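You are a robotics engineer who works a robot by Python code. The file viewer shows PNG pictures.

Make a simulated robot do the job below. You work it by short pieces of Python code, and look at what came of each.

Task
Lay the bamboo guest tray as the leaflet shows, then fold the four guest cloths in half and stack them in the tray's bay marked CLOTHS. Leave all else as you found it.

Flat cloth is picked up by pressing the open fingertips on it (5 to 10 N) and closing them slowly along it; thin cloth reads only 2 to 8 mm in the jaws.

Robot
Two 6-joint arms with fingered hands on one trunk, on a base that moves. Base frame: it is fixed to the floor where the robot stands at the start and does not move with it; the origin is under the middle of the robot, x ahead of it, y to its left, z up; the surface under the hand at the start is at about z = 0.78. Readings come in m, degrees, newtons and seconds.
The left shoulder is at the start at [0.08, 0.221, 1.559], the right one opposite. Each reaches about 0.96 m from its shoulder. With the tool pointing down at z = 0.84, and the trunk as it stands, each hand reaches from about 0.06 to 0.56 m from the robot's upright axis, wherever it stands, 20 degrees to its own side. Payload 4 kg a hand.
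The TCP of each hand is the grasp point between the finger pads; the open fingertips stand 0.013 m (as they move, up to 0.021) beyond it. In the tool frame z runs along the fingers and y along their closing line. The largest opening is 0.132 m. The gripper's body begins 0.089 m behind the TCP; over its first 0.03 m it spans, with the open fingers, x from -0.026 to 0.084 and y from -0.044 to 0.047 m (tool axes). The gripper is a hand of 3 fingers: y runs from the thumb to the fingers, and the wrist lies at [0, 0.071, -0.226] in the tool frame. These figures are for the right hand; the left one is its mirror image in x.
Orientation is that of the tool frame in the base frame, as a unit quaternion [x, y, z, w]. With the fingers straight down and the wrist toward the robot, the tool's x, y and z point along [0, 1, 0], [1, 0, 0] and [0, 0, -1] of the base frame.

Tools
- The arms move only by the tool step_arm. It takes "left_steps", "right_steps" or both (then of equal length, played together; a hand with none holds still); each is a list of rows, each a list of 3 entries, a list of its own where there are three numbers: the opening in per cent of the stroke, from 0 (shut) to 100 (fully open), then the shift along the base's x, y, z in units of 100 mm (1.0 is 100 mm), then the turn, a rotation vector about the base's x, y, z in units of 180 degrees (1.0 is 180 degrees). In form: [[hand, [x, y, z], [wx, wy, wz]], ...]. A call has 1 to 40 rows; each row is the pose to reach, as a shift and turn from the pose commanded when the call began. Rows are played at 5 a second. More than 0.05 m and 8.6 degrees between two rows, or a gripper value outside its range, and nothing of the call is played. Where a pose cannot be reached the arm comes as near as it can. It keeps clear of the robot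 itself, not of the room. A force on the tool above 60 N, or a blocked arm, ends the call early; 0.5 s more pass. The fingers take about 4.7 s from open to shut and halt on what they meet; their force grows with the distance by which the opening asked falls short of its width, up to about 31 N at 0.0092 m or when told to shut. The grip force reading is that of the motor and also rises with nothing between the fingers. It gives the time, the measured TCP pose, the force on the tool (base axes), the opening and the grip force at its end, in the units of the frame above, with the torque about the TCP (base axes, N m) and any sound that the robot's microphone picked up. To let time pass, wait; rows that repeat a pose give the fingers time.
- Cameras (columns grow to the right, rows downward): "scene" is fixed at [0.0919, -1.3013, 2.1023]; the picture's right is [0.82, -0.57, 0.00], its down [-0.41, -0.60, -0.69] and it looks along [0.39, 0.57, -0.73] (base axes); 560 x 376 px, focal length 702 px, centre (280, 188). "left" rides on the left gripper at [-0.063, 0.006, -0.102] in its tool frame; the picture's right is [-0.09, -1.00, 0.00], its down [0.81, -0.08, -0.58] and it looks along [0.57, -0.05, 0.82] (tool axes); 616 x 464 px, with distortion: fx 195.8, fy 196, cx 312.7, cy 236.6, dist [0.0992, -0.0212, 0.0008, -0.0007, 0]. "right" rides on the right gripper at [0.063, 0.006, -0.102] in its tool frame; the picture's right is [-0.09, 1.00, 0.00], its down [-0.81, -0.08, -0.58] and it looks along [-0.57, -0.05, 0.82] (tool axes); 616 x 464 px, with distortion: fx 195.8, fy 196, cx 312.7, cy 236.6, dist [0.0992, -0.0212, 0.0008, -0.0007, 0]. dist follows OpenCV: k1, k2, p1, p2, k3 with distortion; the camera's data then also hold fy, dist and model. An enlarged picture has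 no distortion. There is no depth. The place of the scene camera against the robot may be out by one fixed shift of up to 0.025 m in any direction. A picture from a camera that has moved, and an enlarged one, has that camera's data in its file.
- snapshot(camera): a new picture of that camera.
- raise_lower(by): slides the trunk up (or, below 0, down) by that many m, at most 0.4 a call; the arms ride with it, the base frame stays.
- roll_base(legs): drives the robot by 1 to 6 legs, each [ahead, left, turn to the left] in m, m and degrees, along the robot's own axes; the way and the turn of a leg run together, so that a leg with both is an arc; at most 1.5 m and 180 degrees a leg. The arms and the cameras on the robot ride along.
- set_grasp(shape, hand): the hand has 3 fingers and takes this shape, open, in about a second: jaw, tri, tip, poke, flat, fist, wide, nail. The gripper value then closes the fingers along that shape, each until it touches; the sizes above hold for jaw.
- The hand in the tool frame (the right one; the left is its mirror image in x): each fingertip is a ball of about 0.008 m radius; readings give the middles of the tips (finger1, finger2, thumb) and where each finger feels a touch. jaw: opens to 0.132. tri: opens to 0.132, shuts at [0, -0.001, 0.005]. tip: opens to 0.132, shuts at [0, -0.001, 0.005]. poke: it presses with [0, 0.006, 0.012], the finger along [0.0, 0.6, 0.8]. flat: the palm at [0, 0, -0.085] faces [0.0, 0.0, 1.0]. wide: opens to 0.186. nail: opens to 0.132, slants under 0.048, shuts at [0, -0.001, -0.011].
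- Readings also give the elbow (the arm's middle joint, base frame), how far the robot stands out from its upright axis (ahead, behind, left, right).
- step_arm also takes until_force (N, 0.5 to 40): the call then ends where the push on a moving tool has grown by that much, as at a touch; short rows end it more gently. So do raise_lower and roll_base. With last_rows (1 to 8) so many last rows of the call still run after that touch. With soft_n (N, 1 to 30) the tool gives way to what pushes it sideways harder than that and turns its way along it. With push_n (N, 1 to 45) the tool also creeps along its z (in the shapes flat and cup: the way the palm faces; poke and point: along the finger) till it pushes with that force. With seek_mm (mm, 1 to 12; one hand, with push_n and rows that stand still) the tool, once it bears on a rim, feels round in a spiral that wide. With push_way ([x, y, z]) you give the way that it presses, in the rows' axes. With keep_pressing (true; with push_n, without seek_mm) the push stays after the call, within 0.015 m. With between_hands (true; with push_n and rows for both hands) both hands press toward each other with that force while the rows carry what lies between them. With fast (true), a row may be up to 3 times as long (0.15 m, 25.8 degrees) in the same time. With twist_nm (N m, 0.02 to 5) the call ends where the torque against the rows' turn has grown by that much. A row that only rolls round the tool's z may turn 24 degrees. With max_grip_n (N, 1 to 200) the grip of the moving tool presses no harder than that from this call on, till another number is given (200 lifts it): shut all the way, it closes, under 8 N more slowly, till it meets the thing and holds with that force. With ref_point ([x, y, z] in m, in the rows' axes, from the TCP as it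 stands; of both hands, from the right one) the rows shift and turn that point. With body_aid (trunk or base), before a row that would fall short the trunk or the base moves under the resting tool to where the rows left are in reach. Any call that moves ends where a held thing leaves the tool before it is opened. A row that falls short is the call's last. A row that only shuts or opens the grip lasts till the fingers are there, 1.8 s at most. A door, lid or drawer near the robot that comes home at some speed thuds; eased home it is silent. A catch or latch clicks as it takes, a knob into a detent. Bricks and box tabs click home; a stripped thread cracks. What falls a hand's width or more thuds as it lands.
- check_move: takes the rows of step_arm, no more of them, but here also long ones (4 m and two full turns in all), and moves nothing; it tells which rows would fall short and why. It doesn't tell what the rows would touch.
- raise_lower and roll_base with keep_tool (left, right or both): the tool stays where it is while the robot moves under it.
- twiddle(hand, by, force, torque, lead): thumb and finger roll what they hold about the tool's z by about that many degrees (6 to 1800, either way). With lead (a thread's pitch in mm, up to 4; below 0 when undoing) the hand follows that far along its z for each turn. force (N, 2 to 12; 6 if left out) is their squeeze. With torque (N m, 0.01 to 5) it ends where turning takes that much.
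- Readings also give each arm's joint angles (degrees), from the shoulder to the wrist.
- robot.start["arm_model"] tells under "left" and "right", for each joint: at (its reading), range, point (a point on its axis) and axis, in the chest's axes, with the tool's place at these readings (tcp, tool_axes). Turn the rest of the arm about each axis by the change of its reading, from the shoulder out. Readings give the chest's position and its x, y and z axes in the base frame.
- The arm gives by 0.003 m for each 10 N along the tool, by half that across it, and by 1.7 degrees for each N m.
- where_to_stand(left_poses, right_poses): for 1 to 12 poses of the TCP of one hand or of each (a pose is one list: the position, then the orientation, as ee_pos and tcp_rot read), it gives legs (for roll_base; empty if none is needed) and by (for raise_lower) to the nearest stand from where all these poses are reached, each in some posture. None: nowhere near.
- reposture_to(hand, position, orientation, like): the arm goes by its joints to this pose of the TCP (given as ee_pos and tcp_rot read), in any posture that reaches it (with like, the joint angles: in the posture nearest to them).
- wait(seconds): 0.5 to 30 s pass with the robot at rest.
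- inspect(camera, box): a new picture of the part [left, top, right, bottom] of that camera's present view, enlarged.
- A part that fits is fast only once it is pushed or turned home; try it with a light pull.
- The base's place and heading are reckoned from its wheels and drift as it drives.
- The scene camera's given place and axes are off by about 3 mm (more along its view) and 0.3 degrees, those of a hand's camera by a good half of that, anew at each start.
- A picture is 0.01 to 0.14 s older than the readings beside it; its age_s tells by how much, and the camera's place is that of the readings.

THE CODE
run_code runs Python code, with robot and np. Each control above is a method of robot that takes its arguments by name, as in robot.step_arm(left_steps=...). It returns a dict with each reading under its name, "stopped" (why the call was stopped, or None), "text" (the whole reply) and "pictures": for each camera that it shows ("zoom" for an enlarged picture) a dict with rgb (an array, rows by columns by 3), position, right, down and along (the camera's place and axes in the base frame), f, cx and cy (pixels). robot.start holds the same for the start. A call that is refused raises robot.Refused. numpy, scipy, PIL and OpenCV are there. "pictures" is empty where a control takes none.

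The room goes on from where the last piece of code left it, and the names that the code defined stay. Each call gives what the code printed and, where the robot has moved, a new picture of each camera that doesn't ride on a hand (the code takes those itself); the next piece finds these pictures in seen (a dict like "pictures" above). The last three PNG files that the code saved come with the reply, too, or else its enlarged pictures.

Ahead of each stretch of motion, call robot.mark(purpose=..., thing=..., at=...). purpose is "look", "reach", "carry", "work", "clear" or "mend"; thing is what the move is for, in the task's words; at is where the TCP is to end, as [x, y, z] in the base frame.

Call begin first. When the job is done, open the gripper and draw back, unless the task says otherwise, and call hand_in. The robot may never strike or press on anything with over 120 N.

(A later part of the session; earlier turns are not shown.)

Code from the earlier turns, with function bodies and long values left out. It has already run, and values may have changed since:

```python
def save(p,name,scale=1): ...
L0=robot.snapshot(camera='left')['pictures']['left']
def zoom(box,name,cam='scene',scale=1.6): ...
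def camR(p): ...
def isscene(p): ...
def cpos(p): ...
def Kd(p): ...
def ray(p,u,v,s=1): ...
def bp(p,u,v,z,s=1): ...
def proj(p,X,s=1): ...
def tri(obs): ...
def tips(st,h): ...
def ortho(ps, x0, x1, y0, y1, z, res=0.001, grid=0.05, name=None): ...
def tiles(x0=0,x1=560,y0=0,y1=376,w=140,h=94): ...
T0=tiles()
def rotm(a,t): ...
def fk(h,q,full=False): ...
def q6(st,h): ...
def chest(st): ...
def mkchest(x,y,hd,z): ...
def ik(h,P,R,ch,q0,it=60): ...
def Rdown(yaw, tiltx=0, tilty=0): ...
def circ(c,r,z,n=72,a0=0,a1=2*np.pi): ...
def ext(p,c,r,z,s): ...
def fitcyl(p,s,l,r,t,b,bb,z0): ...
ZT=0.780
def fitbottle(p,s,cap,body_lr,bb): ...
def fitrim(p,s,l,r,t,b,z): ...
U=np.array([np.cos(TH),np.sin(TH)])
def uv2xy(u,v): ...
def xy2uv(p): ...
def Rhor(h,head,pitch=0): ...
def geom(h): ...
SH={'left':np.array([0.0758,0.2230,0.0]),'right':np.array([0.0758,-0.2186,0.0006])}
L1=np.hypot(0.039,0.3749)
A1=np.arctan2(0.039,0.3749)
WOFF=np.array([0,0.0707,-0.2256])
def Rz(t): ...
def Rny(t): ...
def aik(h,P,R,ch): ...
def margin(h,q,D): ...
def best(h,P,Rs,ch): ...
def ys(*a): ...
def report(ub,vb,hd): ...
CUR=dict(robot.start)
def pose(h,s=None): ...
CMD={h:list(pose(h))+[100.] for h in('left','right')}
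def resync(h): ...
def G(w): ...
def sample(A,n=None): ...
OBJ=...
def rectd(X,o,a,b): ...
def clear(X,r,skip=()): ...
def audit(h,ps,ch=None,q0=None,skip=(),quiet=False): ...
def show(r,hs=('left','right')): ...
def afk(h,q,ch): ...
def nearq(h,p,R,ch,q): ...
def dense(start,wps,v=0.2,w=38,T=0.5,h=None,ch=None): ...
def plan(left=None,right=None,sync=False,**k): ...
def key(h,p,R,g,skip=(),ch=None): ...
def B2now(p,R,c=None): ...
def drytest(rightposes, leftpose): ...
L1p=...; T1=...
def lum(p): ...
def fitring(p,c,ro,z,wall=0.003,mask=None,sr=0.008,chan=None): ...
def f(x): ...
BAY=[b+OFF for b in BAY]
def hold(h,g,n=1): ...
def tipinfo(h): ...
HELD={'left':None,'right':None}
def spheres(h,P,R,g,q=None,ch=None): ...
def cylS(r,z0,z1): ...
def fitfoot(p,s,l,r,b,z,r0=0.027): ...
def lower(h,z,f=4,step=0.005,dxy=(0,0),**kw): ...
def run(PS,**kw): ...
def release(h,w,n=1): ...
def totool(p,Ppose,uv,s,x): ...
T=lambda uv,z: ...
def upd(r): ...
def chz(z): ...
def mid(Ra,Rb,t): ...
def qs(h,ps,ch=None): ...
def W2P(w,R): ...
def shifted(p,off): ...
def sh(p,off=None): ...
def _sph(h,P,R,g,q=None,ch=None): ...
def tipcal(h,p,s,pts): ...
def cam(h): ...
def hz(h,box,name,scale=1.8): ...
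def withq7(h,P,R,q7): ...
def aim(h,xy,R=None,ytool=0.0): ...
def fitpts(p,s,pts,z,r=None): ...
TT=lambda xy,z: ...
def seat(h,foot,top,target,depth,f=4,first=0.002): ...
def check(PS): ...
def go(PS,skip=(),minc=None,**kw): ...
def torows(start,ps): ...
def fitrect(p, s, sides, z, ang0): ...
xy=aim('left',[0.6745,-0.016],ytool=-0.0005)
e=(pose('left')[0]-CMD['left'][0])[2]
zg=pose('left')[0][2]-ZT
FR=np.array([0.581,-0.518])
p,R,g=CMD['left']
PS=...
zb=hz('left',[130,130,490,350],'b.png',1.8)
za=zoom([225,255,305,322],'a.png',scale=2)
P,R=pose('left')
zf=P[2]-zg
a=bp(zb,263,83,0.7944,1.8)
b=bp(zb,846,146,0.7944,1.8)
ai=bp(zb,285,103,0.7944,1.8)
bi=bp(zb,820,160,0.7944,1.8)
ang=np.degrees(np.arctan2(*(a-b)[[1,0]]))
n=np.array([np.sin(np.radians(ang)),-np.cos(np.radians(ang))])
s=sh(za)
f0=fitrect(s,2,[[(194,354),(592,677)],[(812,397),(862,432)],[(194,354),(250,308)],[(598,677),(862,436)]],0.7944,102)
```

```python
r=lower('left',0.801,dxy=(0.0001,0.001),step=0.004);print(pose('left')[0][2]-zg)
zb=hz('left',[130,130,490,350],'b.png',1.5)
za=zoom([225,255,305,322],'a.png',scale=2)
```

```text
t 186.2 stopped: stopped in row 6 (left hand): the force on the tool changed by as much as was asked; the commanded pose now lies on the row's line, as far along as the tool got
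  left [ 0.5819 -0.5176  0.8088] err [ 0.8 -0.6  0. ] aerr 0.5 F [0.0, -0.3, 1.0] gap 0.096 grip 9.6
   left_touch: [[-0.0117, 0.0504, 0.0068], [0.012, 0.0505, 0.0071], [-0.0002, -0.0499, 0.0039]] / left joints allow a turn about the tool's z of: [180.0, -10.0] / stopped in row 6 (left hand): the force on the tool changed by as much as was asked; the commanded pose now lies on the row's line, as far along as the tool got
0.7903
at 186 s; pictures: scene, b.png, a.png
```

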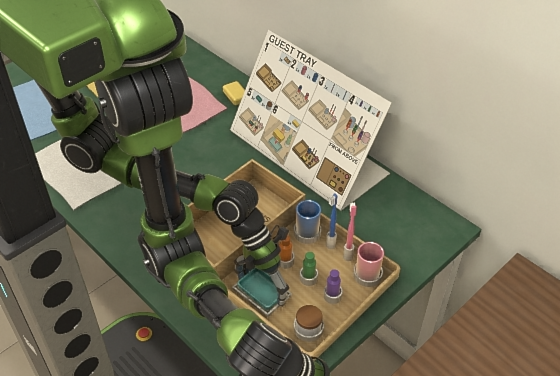

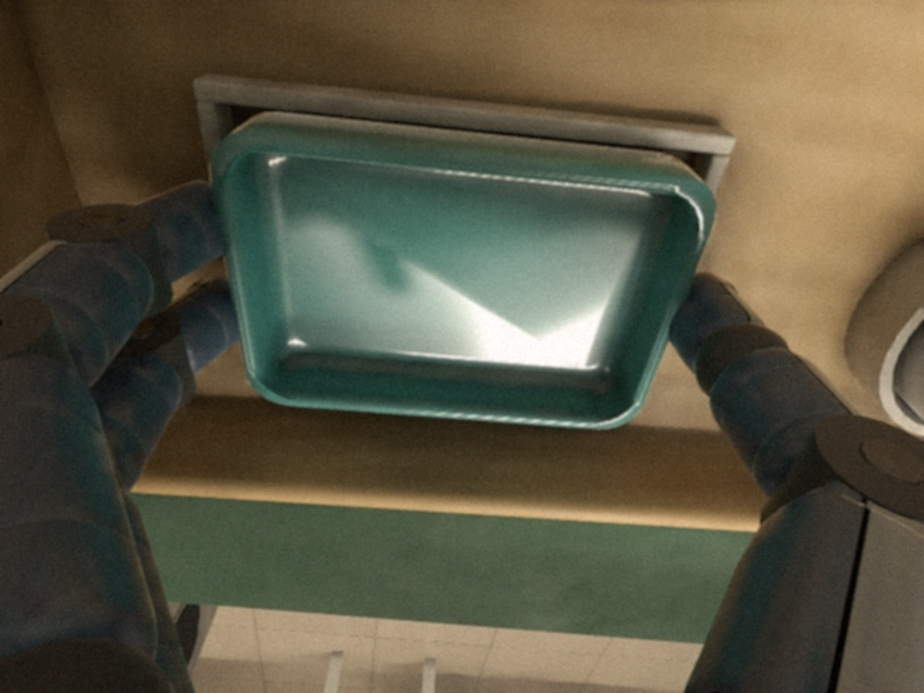

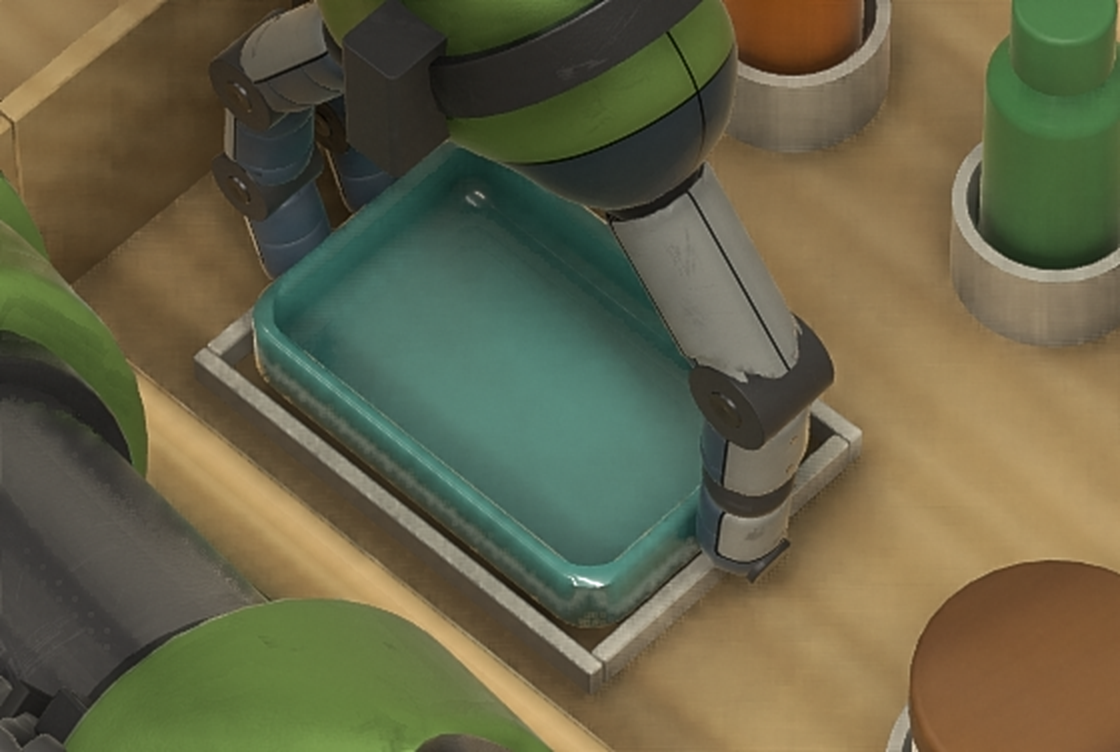

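```python
p,R,g=CMD['left'];HELD['left']=None
robot.mark(purpose='clear',thing='soap dish',at=[p[0],p[1],0.89])
run({'left':[(p+[0,0,0.0007],R,G(0.11))]})
SO=np.array([0.908,0.115]);OBJ['soap']=(SO,0.025,0.804)
PS=plan(left=[dict(p=[p[0],p[1],0.885],v=0.15),dict(p=[0.66,-0.2,0.91],R=Rdown(135),g=G(0.09)),dict(p=[0.80,0.10,0.90],R=Rdown(170),g=G(0.074)),dict(p=[*(SO+[-0.008,0]),0.88],R=Rdown(176)),dict(p=[*(SO+[-0.004,0]),0.85],v=0.1)],v=0.22)
robot.mark(purpose='reach',thing='soap',at=[*SO,0.80])
go(PS,minc=0.008)
zb=hz('left',[200,120,430,330],'b.png',1.8)
za=zoom([225,255,305,322],'a.png',scale=2)
save(cam('left'),'l.png',1.5)
```

```text
t 187.3 stopped: None
  left [ 0.5823 -0.5169  0.8094] err [ 1.2  0.1 -0.1] aerr 0.5 F [0.4, -1.2, 0.4] gap 0.11 grip 0.1
   left joints allow a turn about the tool's z of: [220.0, -10.0]
left 25 rows; margin 11 at 6 [-56.   1. 106.  13. -69. 161.] jump 9 end [  8.  27.  63.  18. -54. 152.] | near: {'wall': (18, 24), 'table': (22, 0), 'bay': (16, 3), 'soap': (36, 24), 'orange': (29, 6), 'jar': (39, 0)}
check: every row is in reach
t 192.7 stopped: None
  left [0.9049 0.1153 0.85  ] err [ 0.9  0.3 -0. ] aerr 0.3 F [0.3, -0.8, 0.4] gap 0.0746 grip 0.0
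   left joints allow a turn about the tool's z of: [80.0, -10.0]
at 193 s; pictures: scene, b.png, a.png, l.png
```

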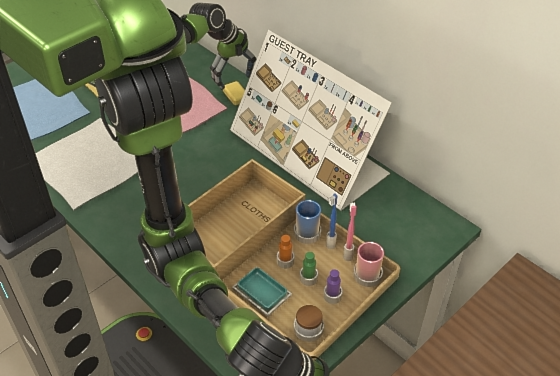

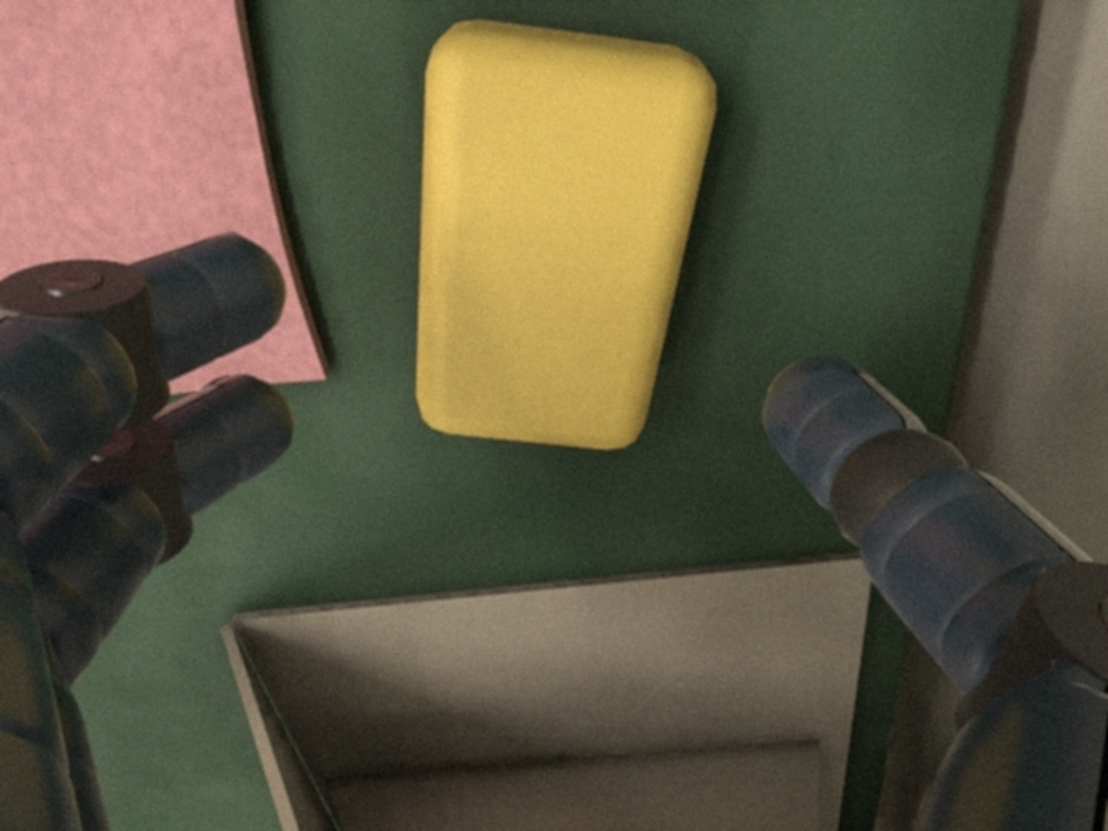

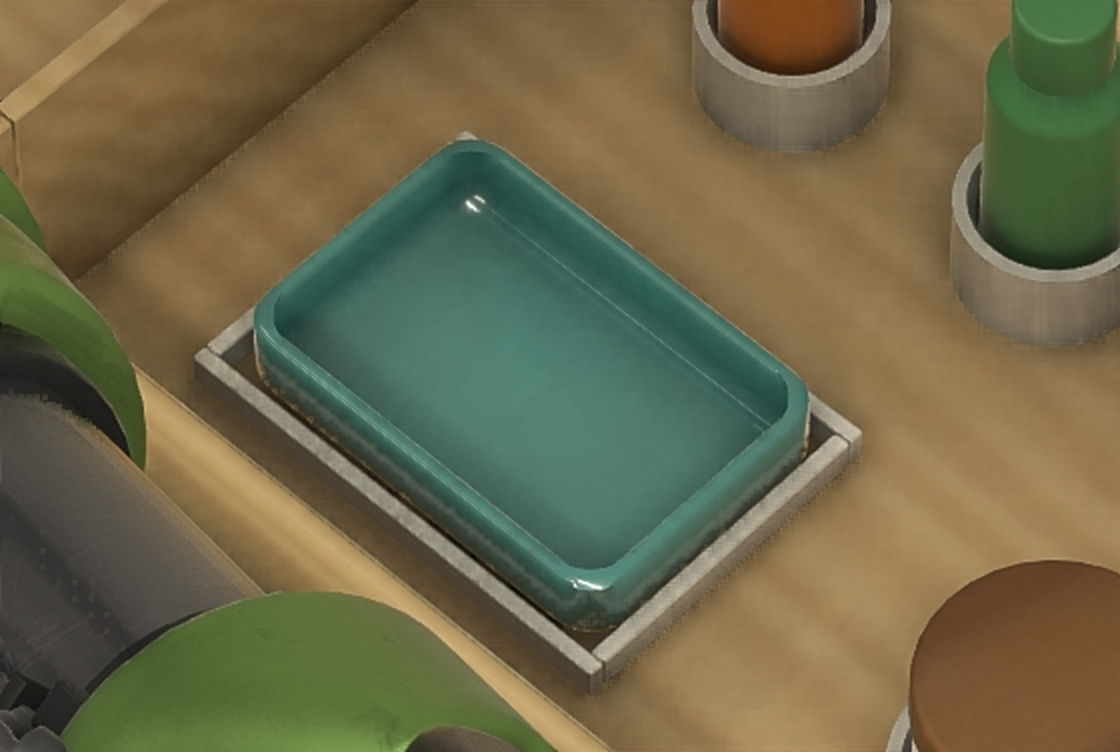

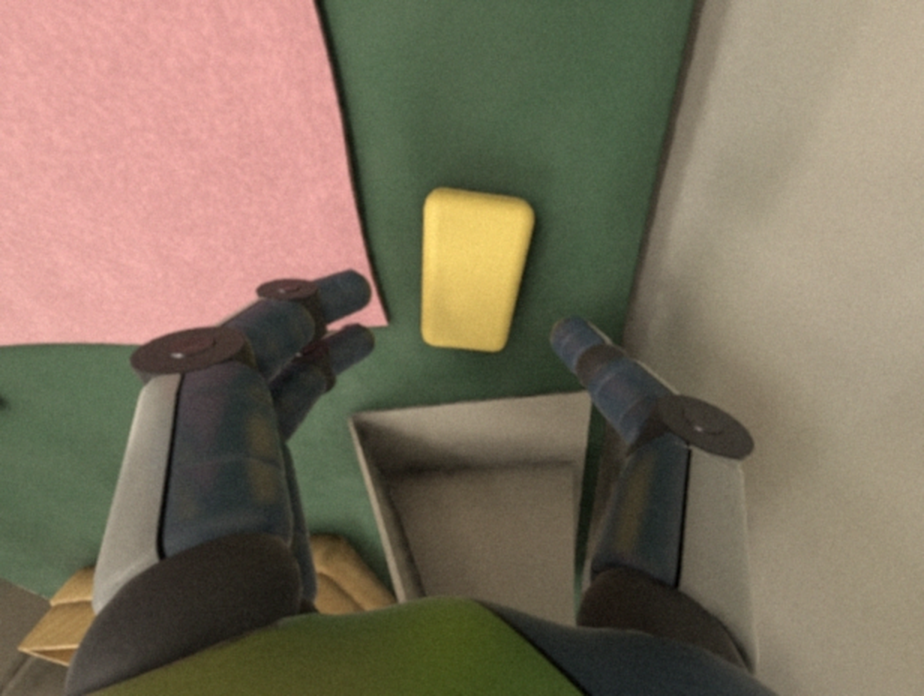

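```python
P,R=pose('left')
sp=fitrect(zb,1.8,[[(424,100),(416,400)],[(713,125),(647,410)],[(450,434),(610,450)],[(480,24),(670,47)]],0.797,86);print(sp,TT(sp[0],0.797))
print('wall',bp(zb,985,200,ZT,1.8)[:2]@U,bp(zb,1005,200,ZT,1.8)[:2]@U)
zdsh=zoom([230,262,295,318],'a.png',scale=2)
xy=aim('left',sp[0],ytool=-0.0005);yaw=sp[1]+90
go(plan(left=[dict(p=[*xy,0.8005],R=Rdown(yaw),v=0.08,g=G(0.068))],T=0.4),skip=('soap','table'),minc=0.005)
run({'left':hold('left',0,2)},max_grip_n=12)
print(CUR['left_fingertips'])
zg=pose('left')[0][2]-ZT;print(zg)
zb=hz('left',[200,120,430,330],'b.png',1.5)
```

```text
(array([0.908 , 0.1179]), np.float64(84.6568316166155), np.float64(0.05268911878816143), np.float64(0.08509147215561609), np.float64(0.00020608826615782158)) [-0.0027 -0.0031  0.053 ]
wall 1.0088527520657928 1.0131010827953293
left 6 rows; margin 20 at 5 [  9.  30.  51.  22. -45. 145.] jump 4 end [  9.  30.  51.  22. -45. 145.] | near: {'wall': (16, 5)}
check: every row is in reach
t 194.4 stopped: None
  left [0.9078 0.1185 0.8005] err [1.2 0.8 0. ] aerr 0.4 F [0.7, -1.0, 0.4] gap 0.0684 grip 0.1
   left joints allow a turn about the tool's z of: [50.0, -10.0]
t 196.1 stopped: None
  left [0.908  0.1182 0.8001] err [ 1.4  0.5 -0.4] aerr 0.4 F [0.6, -0.7, 0.4] gap 0.0472 grip 11.6
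   left_mean force: [0.53, -0.82, 0.49] / left_touch: [[-0.0108, 0.0265, 0.0058], [0.0124, 0.0252, 0.0045], [0.0002, -0.0264, 0.0042]] / right_mean force: [0.42, -0.03, -0.05] / left joints allow a turn about the tool's z of: [50.0, -10.0]
[[-0.0117, 0.0323, 0.0061], [0.0119, 0.0324, 0.0055], [0.0003, -0.0318, 0.0041]]
0.020100000000000007
at 196 s; pictures: scene, a.png, b.png
```

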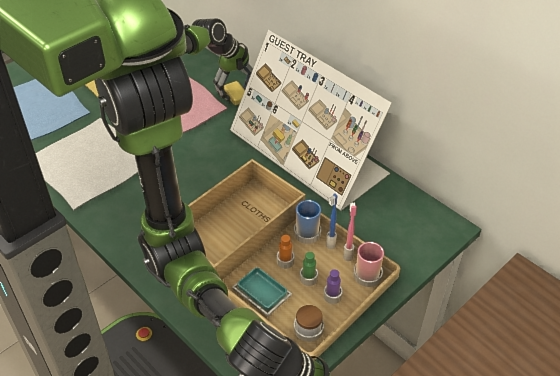

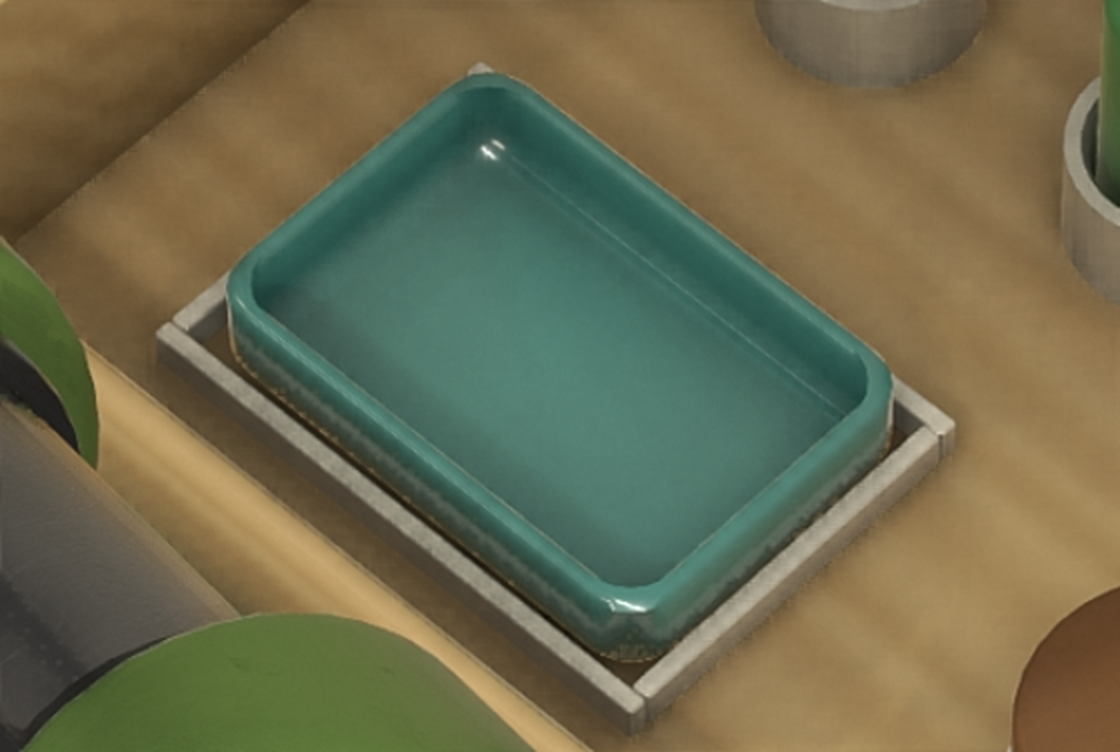

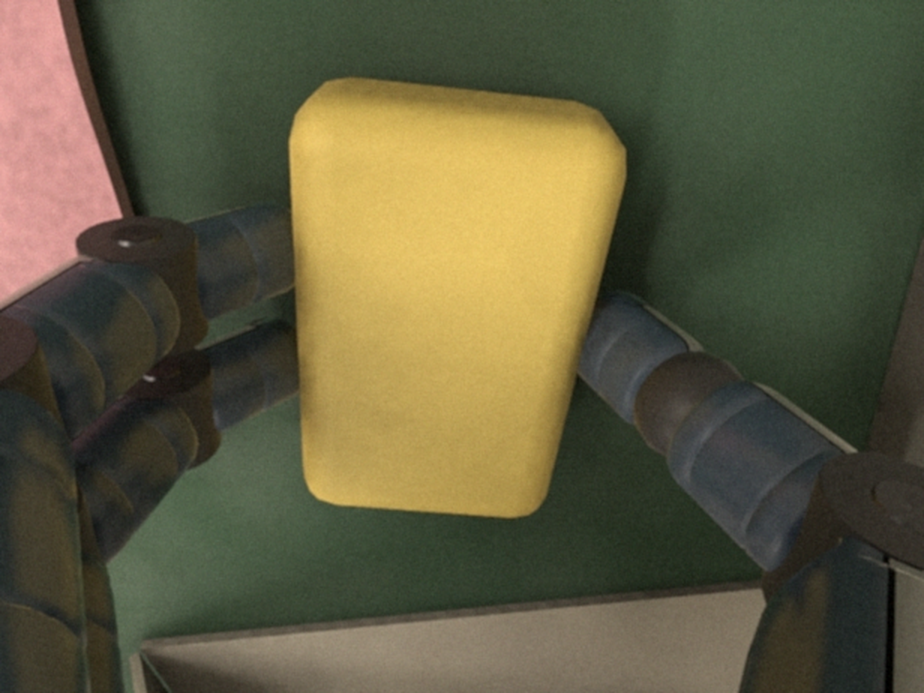

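```python
HELD['left']=dict(w=0.047,s=[(x,y,0.009,0.011) for x in(-0.031,0,0.031) for y in(-0.015,0.015)]);OBJ.pop('soap')
DC=np.array([0.5817,-0.5172]);p,R,g=CMD['left']
PS=plan(left=[dict(p=[p[0]-0.004,p[1],0.835],v=0.12),dict(p=[0.79,0.07,0.88],yaw=-20),dict(p=[0.68,-0.2,0.90],yaw=-62),dict(p=[0.595,-0.46,0.90],yaw=-58),dict(p=[*DC,0.878],R=Rdown(12.2)),dict(p=[*DC,0.838],v=0.09)],v=0.22,w=40)
robot.mark(purpose='carry',thing='soap',at=[*DC,0.817])
go(PS,skip=('table',),minc=0.012)
zb=hz('left',[200,110,430,330],'b.png',1.8)
za=zoom([225,250,305,322],'a.png',scale=2)
```

```text
left 28 rows; margin 8 at 23 [ -62.   27.   67.   39. -107.   76.] jump 11 end [ -63.   31.   55.   37. -102.   68.] | near: {'wall': (19, 0), 'bay': (23, 21), 'green': (39, 27), 'orange': (26, 20)}
check: every row is in reach
t 202.2 stopped: None
  left [ 0.5829 -0.5175  0.8377] err [ 1.2 -0.3 -0.3] aerr 0.2 F [0.0, -1.1, -1.0] gap 0.0472 grip 12.0
   left_touch: [[-0.0108, 0.0256, 0.0043], [0.0114, 0.0259, 0.0045], [0.0, -0.0253, 0.0039]] / left joints allow a turn about the tool's z of: [40.0, -100.0]
at 202 s; pictures: scene, b.png, a.png
```

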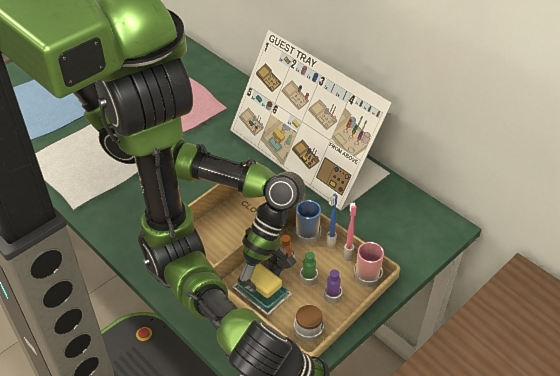

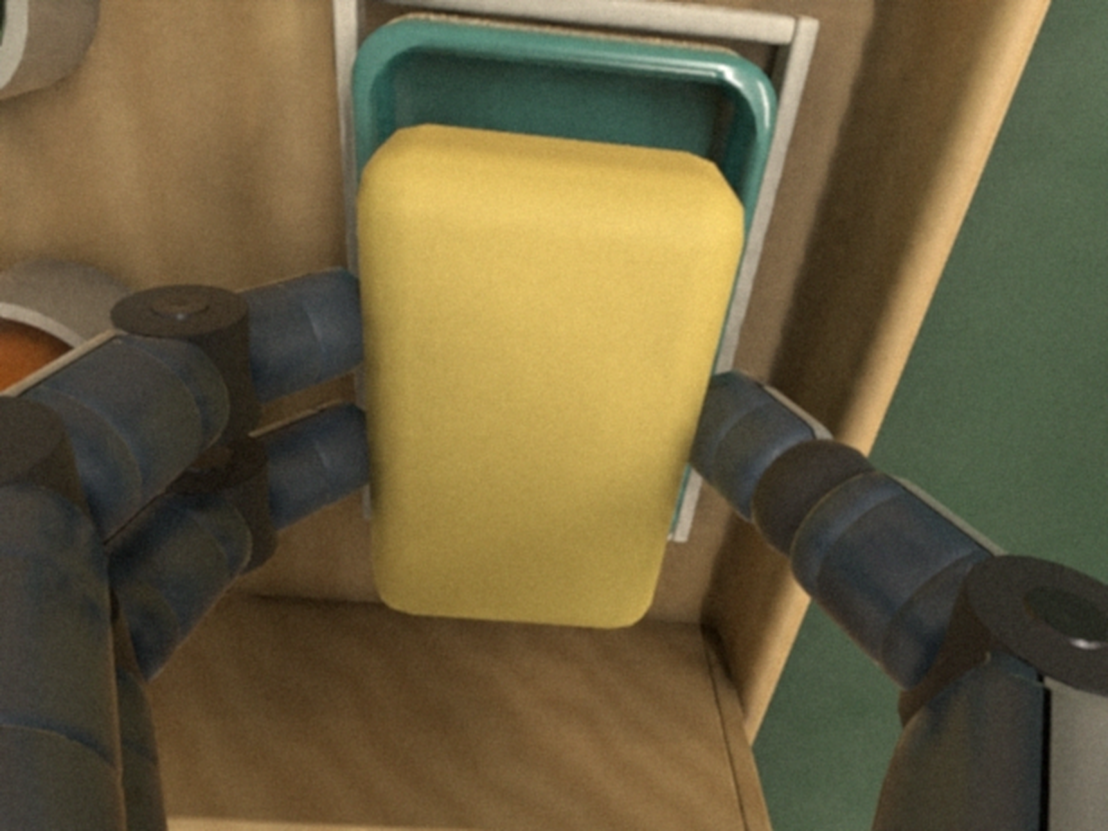

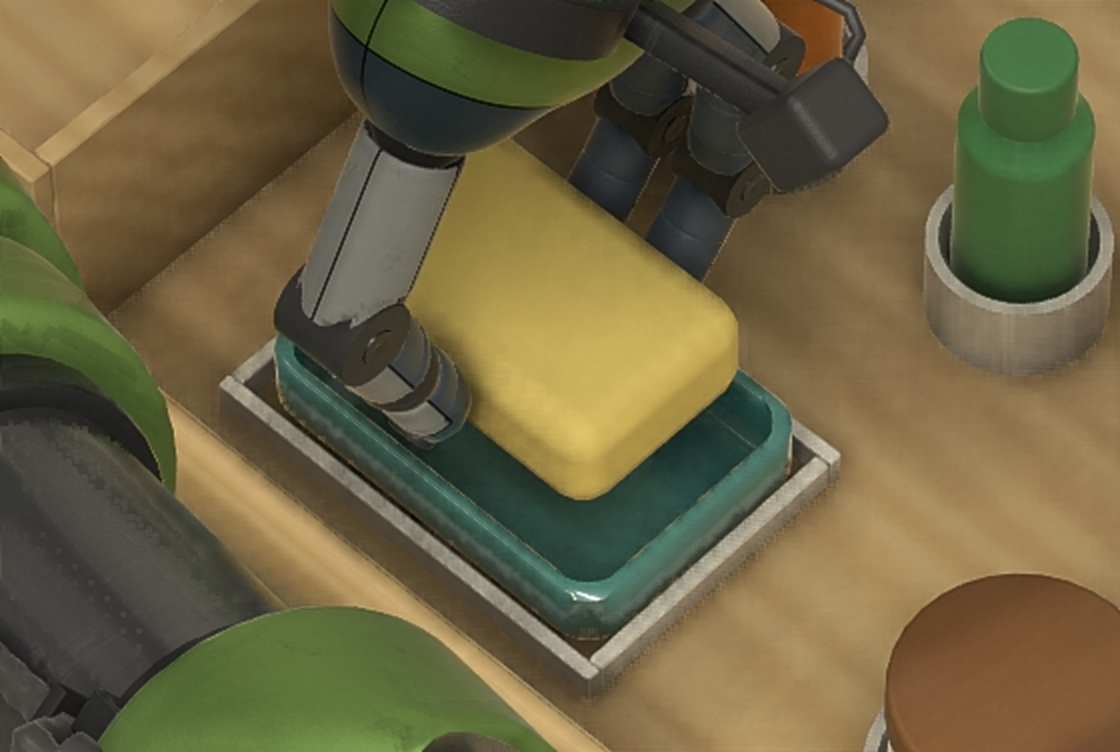

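```python
P,R=pose('left');zf=P[2]-zg
Tq=lambda uv,z:(R.T@(bp(zb,*uv,z,1.8)-P))
print('frame outer',Tq((334,20),0.7944),Tq((818,21),0.7944),Tq((687,542),0.7944),'inner',Tq((357,20),0.7944),Tq((789,46),0.7944))
for z in(0.803,0.805,0.808): print(z,'dish outer',Tq((353,95),z),Tq((777,112),z),Tq((570,43),z),Tq((677,525),z),'inner',Tq((371,110),z),Tq((757,125),z),Tq((570,63),z))
sp=fitrect(zb,1.8,[[(359,220),(372,570)],[(741,250),(655,590)],[(410,615),(620,629)],[(420,135),(690,165)]],zf+0.017,102);print(sp,TT(sp[0],zf))
s=sh(za)
f0=fitrect(s,2,[[(219,383),(586,682)],[(795,420),(839,453)],[(219,383),(272,338)],[(595,682),(839,458)]],0.7944,102);print('frame',f0)
s2=sh(zdsh)
for z in(0.803,0.805,0.807):
    d=fitrect(s2,2,[[(265,315),(595,578)],[(520,98),(855,355)],[(262,265),(445,100)],[(665,578),(855,410)]],z,102);print(z,d)
print('frame',fitrect(s2,2,[[(156,334),(634,716)],[(895,378),(955,424)],[(156,334),(228,273)],[(645,716),(955,430)]],0.7944,102))
print('rim corner tri',tri([(s,586,580,2),(zb,748,84,1.8)]),'frame corner tri',tri([(s,590,682,2),(zb,818,21,1.8)]))
```

```text
frame outer [-0.0483  0.0387  0.0434] [-0.0556 -0.0407  0.0433] [ 0.0563 -0.0414  0.0432] inner [-0.0486  0.0349  0.0434] [-0.0516 -0.0369  0.0433]
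0.803 dish outer [-0.0388  0.0343  0.0348] [-0.0427 -0.0351  0.0347] [-0.0494 -0.0001  0.0348] [ 0.0445 -0.0354  0.0346] inner [-0.0368  0.0314  0.0348] [-0.0405 -0.0323  0.0347] [-0.0466 -0.0004  0.0348]
0.805 dish outer [-0.0391  0.0338  0.0328] [-0.043  -0.0345  0.0327] [-0.0496 -0.      0.0328] [ 0.0429 -0.0348  0.0326] inner [-0.0372  0.031   0.0328] [-0.0408 -0.0318  0.0327] [-0.0469 -0.0003  0.0328]
0.808 dish outer [-0.0396  0.0332  0.0298] [-0.0435 -0.0337  0.0297] [-0.0499  0.0001  0.0298] [ 0.0406 -0.0339  0.0296] inner [-0.0377  0.0305  0.0298] [-0.0413 -0.031   0.0297] [-0.0472 -0.0002  0.0298]
(array([ 0.5834, -0.514 ]), np.float64(101.63824115787752), np.float64(0.053059929853889964), np.float64(0.08690145699864418), np.float64(0.00020563577905961805)) [0.0034 0.0012 0.0201]
frame (array([ 0.5831, -0.5188]), np.float64(102.35009567013856), np.float64(0.07862858317977459), np.float64(0.11192335796399054), np.float64(0.0004185664067956063))
0.803 (array([ 0.5855, -0.5166]), np.float64(102.63394737224753), np.float64(0.0616441390693112), np.float64(0.09385752368925411), np.float64(0.0007350605315495362))
0.805 (array([ 0.5847, -0.5178]), np.float64(102.6339473746605), np.float64(0.061549284432302925), np.float64(0.09371310085408331), np.float64(0.0007339294595397824))
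0.807 (array([ 0.584, -0.519]), np.float64(102.63394737355772), np.float64(0.0614544297953352), np.float64(0.09356867801887835), np.float64(0.0007327983888884559))
frame (array([ 0.5832, -0.5194]), np.float64(102.73176194954206), np.float64(0.07805366131506854), np.float64(0.11233535073568891), np.float64(0.00024557759483995883))
rim corner tri (array([ 0.5652, -0.5689,  0.8094]), [0.0006087296949086116, 0.0006087296949086598]) frame corner tri (array([ 0.5559, -0.5812,  0.7954]), [0.0010708957265253972, 0.0010708957265251858])
at 202 s; pictures: none, as the robot has not moved
```

```python
d=R@np.array([-0.0012,-0.0005,0])
r=lower('left',0.809,dxy=d[:2],step=0.005,f=3);print(pose('left')[0][2]-zg)
za=zoom([225,250,305,322],'a.png',scale=1.6)
```

```text
t 203.8 stopped: stopped in row 5 (left hand): the force on the tool changed by as much as was asked; the commanded pose now lies on the row's line, as far along as the tool got
  left [ 0.5828 -0.519   0.8227] err [ 1.3 -0.5  0. ] aerr 0.3 F [0.7, -0.5, 0.7] gap 0.0476 grip 12.0
   left_touch: [[-0.0113, 0.0264, 0.0065], [0.0119, 0.0258, 0.0046], [-0.0004, -0.0259, 0.0039]] / left joints allow a turn about the tool's z of: [140.0, -100.0] / stopped in row 5 (left hand): the force on the tool changed by as much as was asked; the commanded pose now lies on the row's line, as far along as the tool got
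0.8026
at 204 s; pictures: scene, a.png
```

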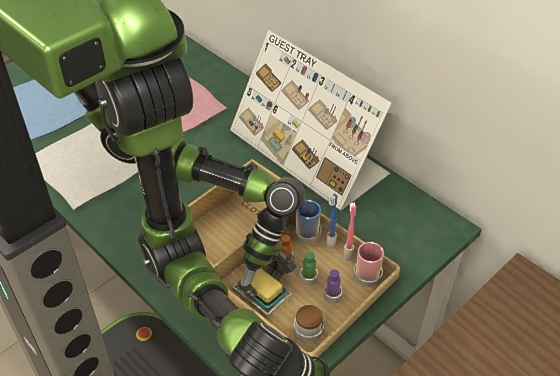

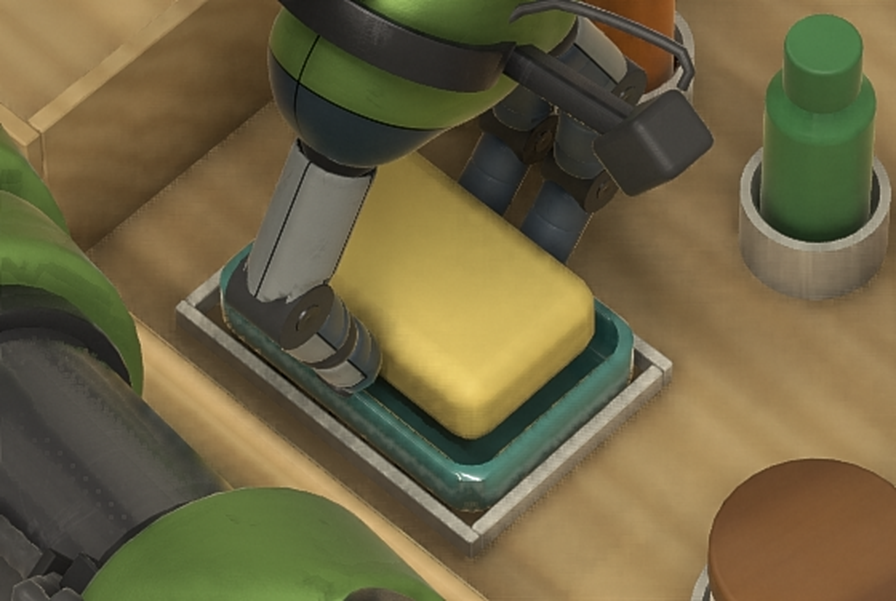

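```python
p,R,g=CMD['left'];HELD['left']=None
robot.mark(purpose='clear',thing='soap',at=[p[0],p[1],0.92])
run({'left':[(p+[0,0,0.001],R,G(0.062))]})
za=zoom([225,250,305,322],'a.png',scale=1.6)
ortho(T0+T1,0.2,0.92,-0.1,0.7,0.784,res=0.00075,name='b.png')
ortho([L0,L1p],0.2,0.92,-0.1,0.7,0.784,res=0.00075,name='c.png')
```

```text
t 204.5 stopped: None
  left [ 0.5827 -0.519   0.8241] err [ 1.2 -0.5  0.4] aerr 0.2 F [0.2, -0.5, -0.2] gap 0.0544 grip 0.1
   left joints allow a turn about the tool's z of: [140.0, -100.0]
at 205 s; pictures: scene, a.png, b.png, c.png
```

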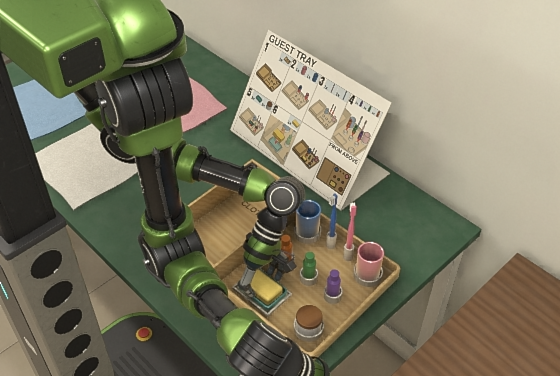

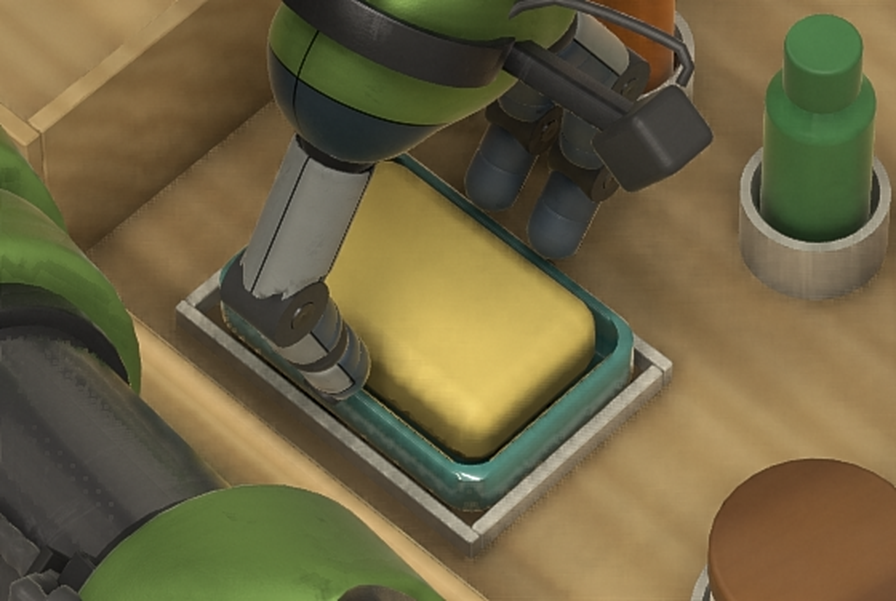

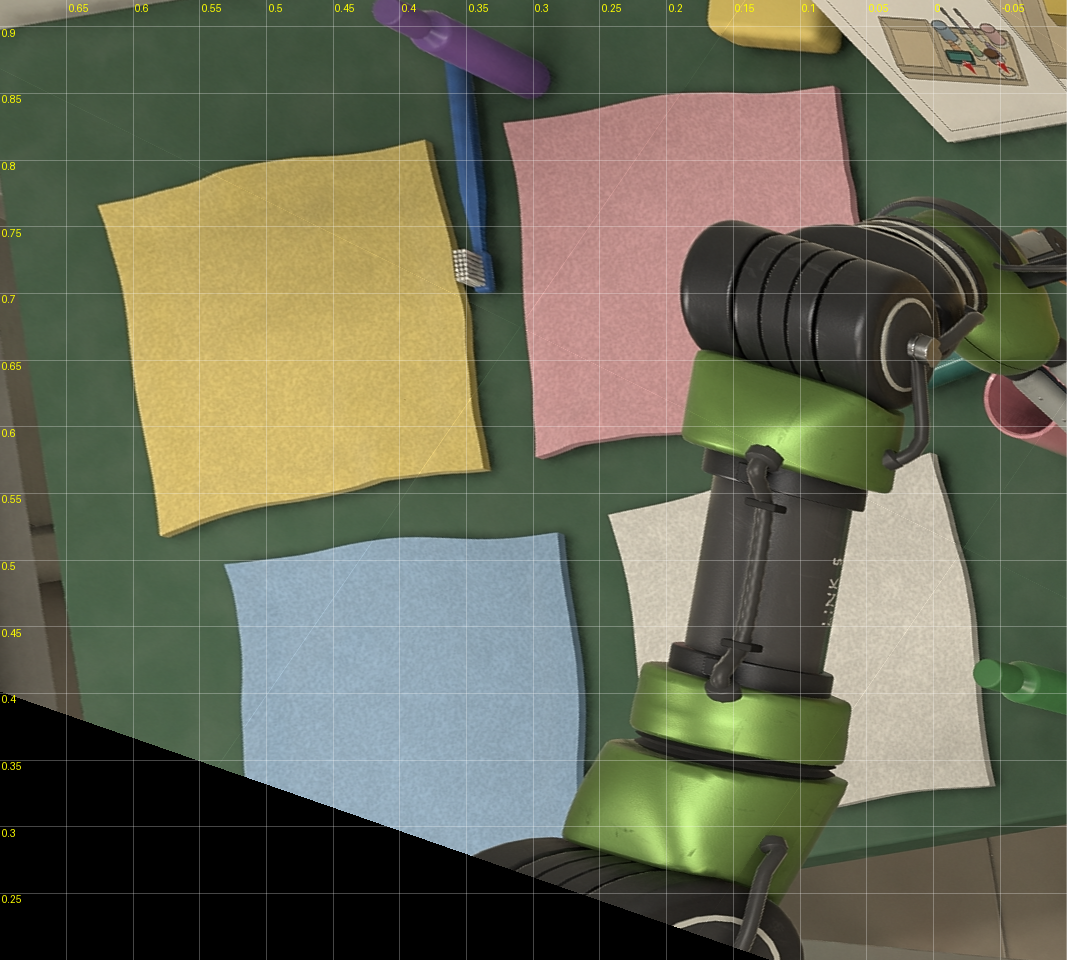

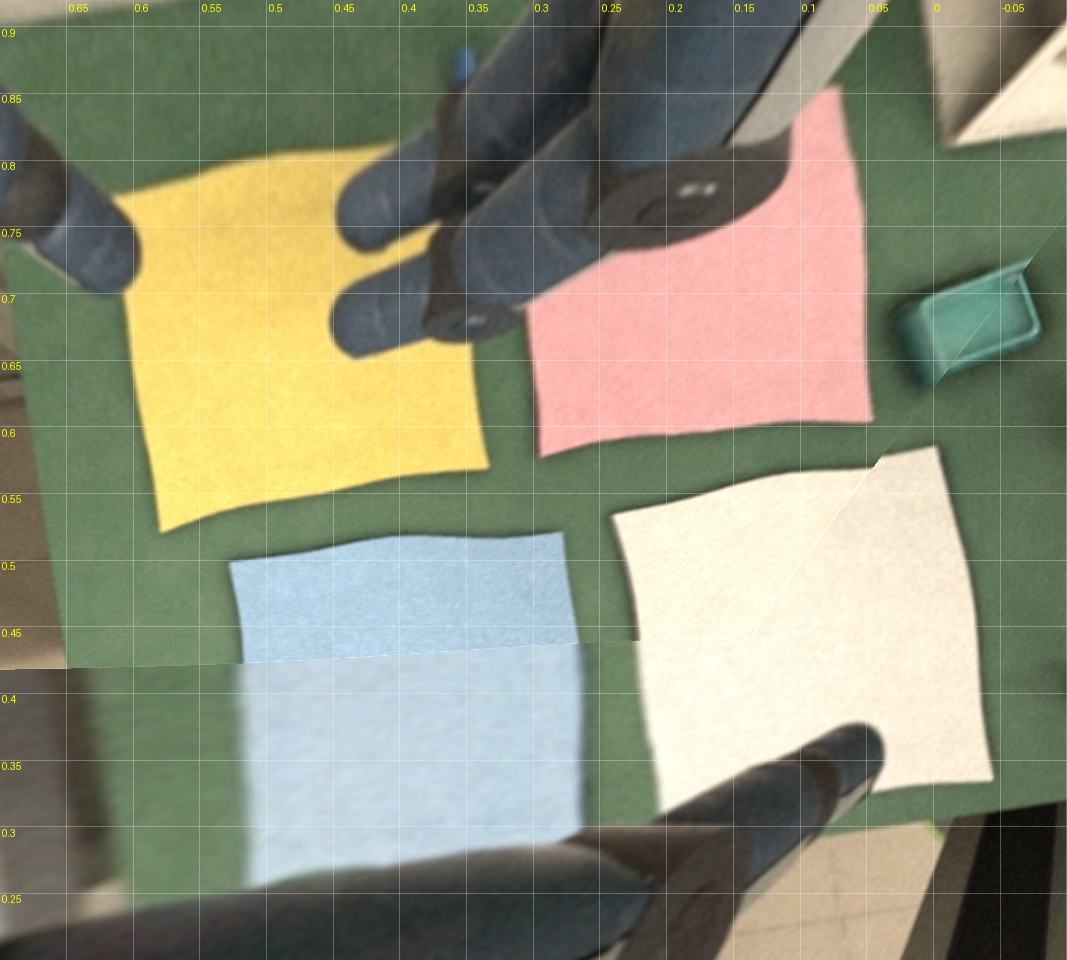

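```python
CL={'yellow':[(0.766,0.626),(0.815,0.380),(0.569,0.336),(0.520,0.580)],'pink':[(0.828,0.322),(0.856,0.074),(0.606,0.049),(0.578,0.298)],
'blue':[(0.497,0.531),(0.520,0.282),(0.270,0.265),(0.248,0.514)],'white':[(0.534,0.243),(0.580,0.0),(0.332,-0.044),(0.289,0.202)]}
def clpose(c):
    c=np.array(c);a=(c[0]+c[1]-c[2]-c[3])/2;b=(c[0]+c[3]-c[1]-c[2])/2;a=a+np.array([b[1],-b[0]]);return c.mean(0),np.degrees(np.arctan2(a[1],a[0]))
for k,c in CL.items(): print(k,clpose(c),xy2uv(clpose(c)[0]))
BC=np.mean(BAY,0);print('bay',BC,xy2uv(BC))
def armS(h,P,R,q,ch,g=20):
    X,r=_sph(h,P,R,g)
    sg=1 if h=='left' else -1;a=np.radians(q[0])*sg;t1=np.radians(q[1])+A1
    S=ch[0]+ch[1]@SH[h];E=S+ch[1]@np.array([L1*np.sin(t1)*np.cos(a),L1*np.sin(t1)*np.sin(a),-L1*np.cos(t1)]);W=P+R@WOFF
    X=np.vstack([X,[S+(E-S)*s for s in np.linspace(0,1,6)],[E+(W-E)*s for s in np.linspace(0.17,0.85,5)]]);r=np.r_[r,0.085,0.07,0.055,0.05,0.055,0.065,0.06,0.055,0.045,0.045,0.05]
    return X,r,E
def pairscore(PL,RL,PR,RR,ch,g=20,verbose=False):
    out=[];m=99
    for h,P,R in(('left',PL,RL),('right',PR,RR)):
        s,D=aik(h,P,R,ch)
        if not s: return (0.721-D)*500-5
        q=s[0];m=min(m,margin(h,q,D));X,r,E=armS(h,np.array(P),R,q,ch,g);out.append((X,r,q))
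        Xc=(X-ch[0])@ch[1];d=np.hypot(np.maximum(Xc[:,0]+0.065,0),np.maximum(np.abs(Xc[:,1])-0.122,0))-r;d[len(X)-11:len(X)-8]=1
        m=min(m,d.min()*1000+8)
    d=(np.linalg.norm(out[0][0][:,None]-out[1][0][None],axis=2)-out[0][1][:,None]-out[1][1][None]).min()*1000
    if verbose: print(out[0][2].round(),out[1][2].round(),'joint margin %.0f arm gap %.0f'%(m,d))
    return min(m,d)
def pair(c,ang,z,opt,half=0.085,yl=90,yr=-90):
    a=np.array([np.cos(np.radians(ang)),np.sin(np.radians(ang))])*(1 if opt=='A' else -1)
    return np.r_[c+half*a,z],Rdown(ang+yl),np.r_[c-half*a,z],Rdown(ang+yr)
def standscore(c,ang,zs,opt,ub,vb,hd,zc):
    ch=mkchest(*uv2xy(ub,vb),hd,zc);return min(pairscore(*pair(c,ang,z,opt),ch) for z in zs)
def baseok(ub,vb,hd):
    R=Rz(np.radians(hd-9.7))[:2,:2]
    for leg in((0.326,0.512),(0.326,-0.79)):
        d=np.abs(R.T@(np.array(leg)-[ub,vb]))-[0.25,0.27]
        if np.linalg.norm(np.maximum(d,0))<0.06: return False
    pts=np.array([R@np.array([-0.06,s*0.125]) for s in(-1,1)]);return ub+pts[:,0].max()<0.288-0.08
layc=BC-0.03*np.array([-np.sin(np.radians(12.2)),np.cos(np.radians(12.2))])
import itertools
for opt in 'AB':
  for nm,c,ang,zs in[('bay',layc,12.2,(0.83,0.92))]+[(k,*clpose(v),(0.795,0.935)) for k,v in CL.items()]:
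    s=''
    for vb in np.arange(-0.5,0.31,0.1):
        b=max((standscore(c,ang,zs,opt,ub,vb,9.7,1.48),ub) for ub in(-0.05,0,0.05,0.1,0.15,0.2,0.25) if baseok(ub,vb,9.7))
        s+='%5.0f@%.2f'%b
    print(opt,'%-7s'%nm,s)
print(np.arange(-0.5,0.31,0.1))
```

```text
yellow (array([0.6675, 0.4805]), np.float64(10.837910446201153)) [0.7389 0.3612]
pink (array([0.717 , 0.1857]), np.float64(6.011997435563816)) [0.738  0.0623]
blue (array([0.3837, 0.398 ]), np.float64(4.530520566102756)) [0.4453 0.3277]
white (array([0.4337, 0.1003]), np.float64(10.047916444262523)) [0.4444 0.0257]
bay [ 0.635  -0.3202] [ 0.572  -0.4226]
A bay         0@0.00   26@0.15   17@0.25   -0@0.15  -17@0.25  -45@0.25  -84@0.25 -180@0.00 -218@0.00
A yellow   -208@0.00 -100@0.25  -67@0.25  -55@0.20  -25@0.25  -34@0.15   -2@0.20  -80@0.00  -82@0.00
A pink     -127@0.00  -27@0.25  -35@0.15  -18@0.20   13@0.25   19@0.25    9@0.25 -106@0.00 -124@0.00
A blue     -110@0.00  -41@0.15  -44@0.00  -47@0.00  -15@-0.05  -52@-0.05  -14@-0.05   16@-0.05   23@0.00
A white     -44@0.00  -13@-0.05  -34@-0.05    1@-0.05   19@-0.05   25@0.00   22@0.05    2@0.00  -29@0.00
B bay       -18@0.00   25@0.10   20@0.05   -7@0.00  -31@0.00  -28@0.20  -63@0.25 -143@0.00 -184@0.00
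B yellow   -155@0.00  -59@0.25  -47@0.15  -48@0.05  -42@0.00  -45@-0.05  -40@0.25  -79@0.00  -63@0.00
B pink      -68@0.00  -46@0.00  -48@-0.05  -37@0.25  -13@0.25   10@0.25   21@0.25  -46@0.00  -59@0.00
B blue      -81@0.00  -43@0.00 -104@0.25  -62@0.25  -30@0.25  -17@0.10   -2@0.05   12@0.00   23@0.00
B white    -111@0.00  -30@0.25  -17@0.15    3@0.05   19@0.05   26@0.00   22@0.15   15@-0.05  -16@-0.05
[-0.5 -0.4 -0.3 -0.2 -0.1 -0.   0.1  0.2  0.3]
at 205 s; pictures: none, as the robot has not moved
```

```python
def pair2(c,a,z,half=0.085):
    d=np.array([np.cos(np.radians(a)),np.sin(np.radians(a))]);R=Rdown(a+90)
    return np.r_[c+half*d,z],R,np.r_[c-half*d,z],R
def sscore(c,a,zs,ub,vb,hd,zc,verbose=False):
    ch=mkchest(*uv2xy(ub,vb),hd,zc);return min(pairscore(*pair2(c,a,z),ch,verbose=verbose) for z in zs)
def search(c,a,zs,zc,ubs,vbs,hds,n=6):
    L=[(round(sscore(c,a,zs,ub,vb,hd,zc)),round(ub,2),round(vb,2),hd) for ub in ubs for vb in vbs for hd in hds if baseok(ub,vb,hd)]
    return [tuple(float(x) for x in l) for l in sorted(L,reverse=True)[:n]]
for zc in(1.43,1.5):
    print('zc',zc)
    print('bay',search(layc,12.2,(0.83,0.93),zc,np.arange(0,0.26,0.05),np.arange(-0.3,0.16,0.05),(-25,-35,-45,-55),8))
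    for k,v in CL.items():
        c,ang=clpose(v);print(k,search(c,ang+90,(0.795,0.935),zc,np.arange(-0.1,0.26,0.05),np.arange(-0.2,0.41,0.05),(-20,-5,10,25,40),5))
```

```text
zc 1.43
bay [(26.0, 0.1, -0.0, -45.0), (25.0, 0.1, -0.05, -45.0), (23.0, 0.15, -0.0, -35.0), (22.0, 0.1, -0.05, -35.0), (21.0, 0.15, -0.05, -35.0), (21.0, 0.1, -0.1, -45.0), (19.0, 0.15, -0.05, -25.0), (19.0, 0.05, -0.1, -35.0)]
yellow [(14.0, 0.25, 0.05, 10.0), (11.0, 0.2, 0.05, 25.0), (10.0, 0.25, 0.1, 10.0), (9.0, 0.15, 0.05, 25.0), (8.0, 0.2, 0.1, 10.0)]
pink [(15.0, 0.25, -0.2, 10.0), (13.0, 0.2, -0.2, 10.0), (12.0, 0.25, 0.1, 10.0), (10.0, 0.2, 0.1, 10.0), (10.0, 0.2, 0.1, -5.0)]
blue [(24.0, -0.05, -0.05, 40.0), (23.0, 0.0, -0.1, 40.0), (22.0, 0.05, 0.05, 10.0), (22.0, 0.0, -0.0, 25.0), (21.0, 0.05, -0.05, 25.0)]
white [(20.0, 0.0, 0.35, 10.0), (17.0, 0.0, 0.3, 25.0), (17.0, 0.0, 0.25, 25.0), (16.0, 0.05, 0.3, 25.0), (16.0, 0.0, 0.3, 10.0)]
zc 1.5
bay [(25.0, 0.15, -0.1, -35.0), (23.0, 0.1, -0.1, -35.0), (21.0, 0.15, -0.15, -35.0), (20.0, 0.1, -0.15, -25.0), (19.0, 0.15, -0.05, -35.0), (19.0, 0.15, -0.1, -25.0), (19.0, 0.15, -0.15, -25.0), (18.0, 0.1, -0.15, -35.0)]
yellow [(7.0, 0.25, 0.1, 10.0), (7.0, 0.2, 0.1, 25.0), (4.0, 0.25, 0.15, 10.0), (3.0, 0.2, 0.15, 10.0), (3.0, 0.15, 0.1, 25.0)]
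pink [(15.0, 0.25, 0.1, 10.0), (13.0, 0.2, 0.1, 10.0), (13.0, 0.2, -0.2, 25.0), (12.0, 0.2, 0.1, -5.0), (11.0, 0.25, -0.15, 10.0)]
blue [(25.0, 0.1, 0.05, 25.0), (25.0, 0.1, -0.0, 25.0), (25.0, 0.05, -0.0, 40.0), (25.0, 0.05, -0.05, 40.0), (24.0, 0.0, -0.0, 40.0)]
white [(23.0, 0.1, 0.05, 10.0), (23.0, 0.1, -0.0, 10.0), (20.0, 0.1, 0.05, -5.0), (20.0, 0.1, -0.0, 25.0), (19.0, 0.15, 0.05, 10.0)]
at 205 s; pictures: none, as the robot has not moved
```

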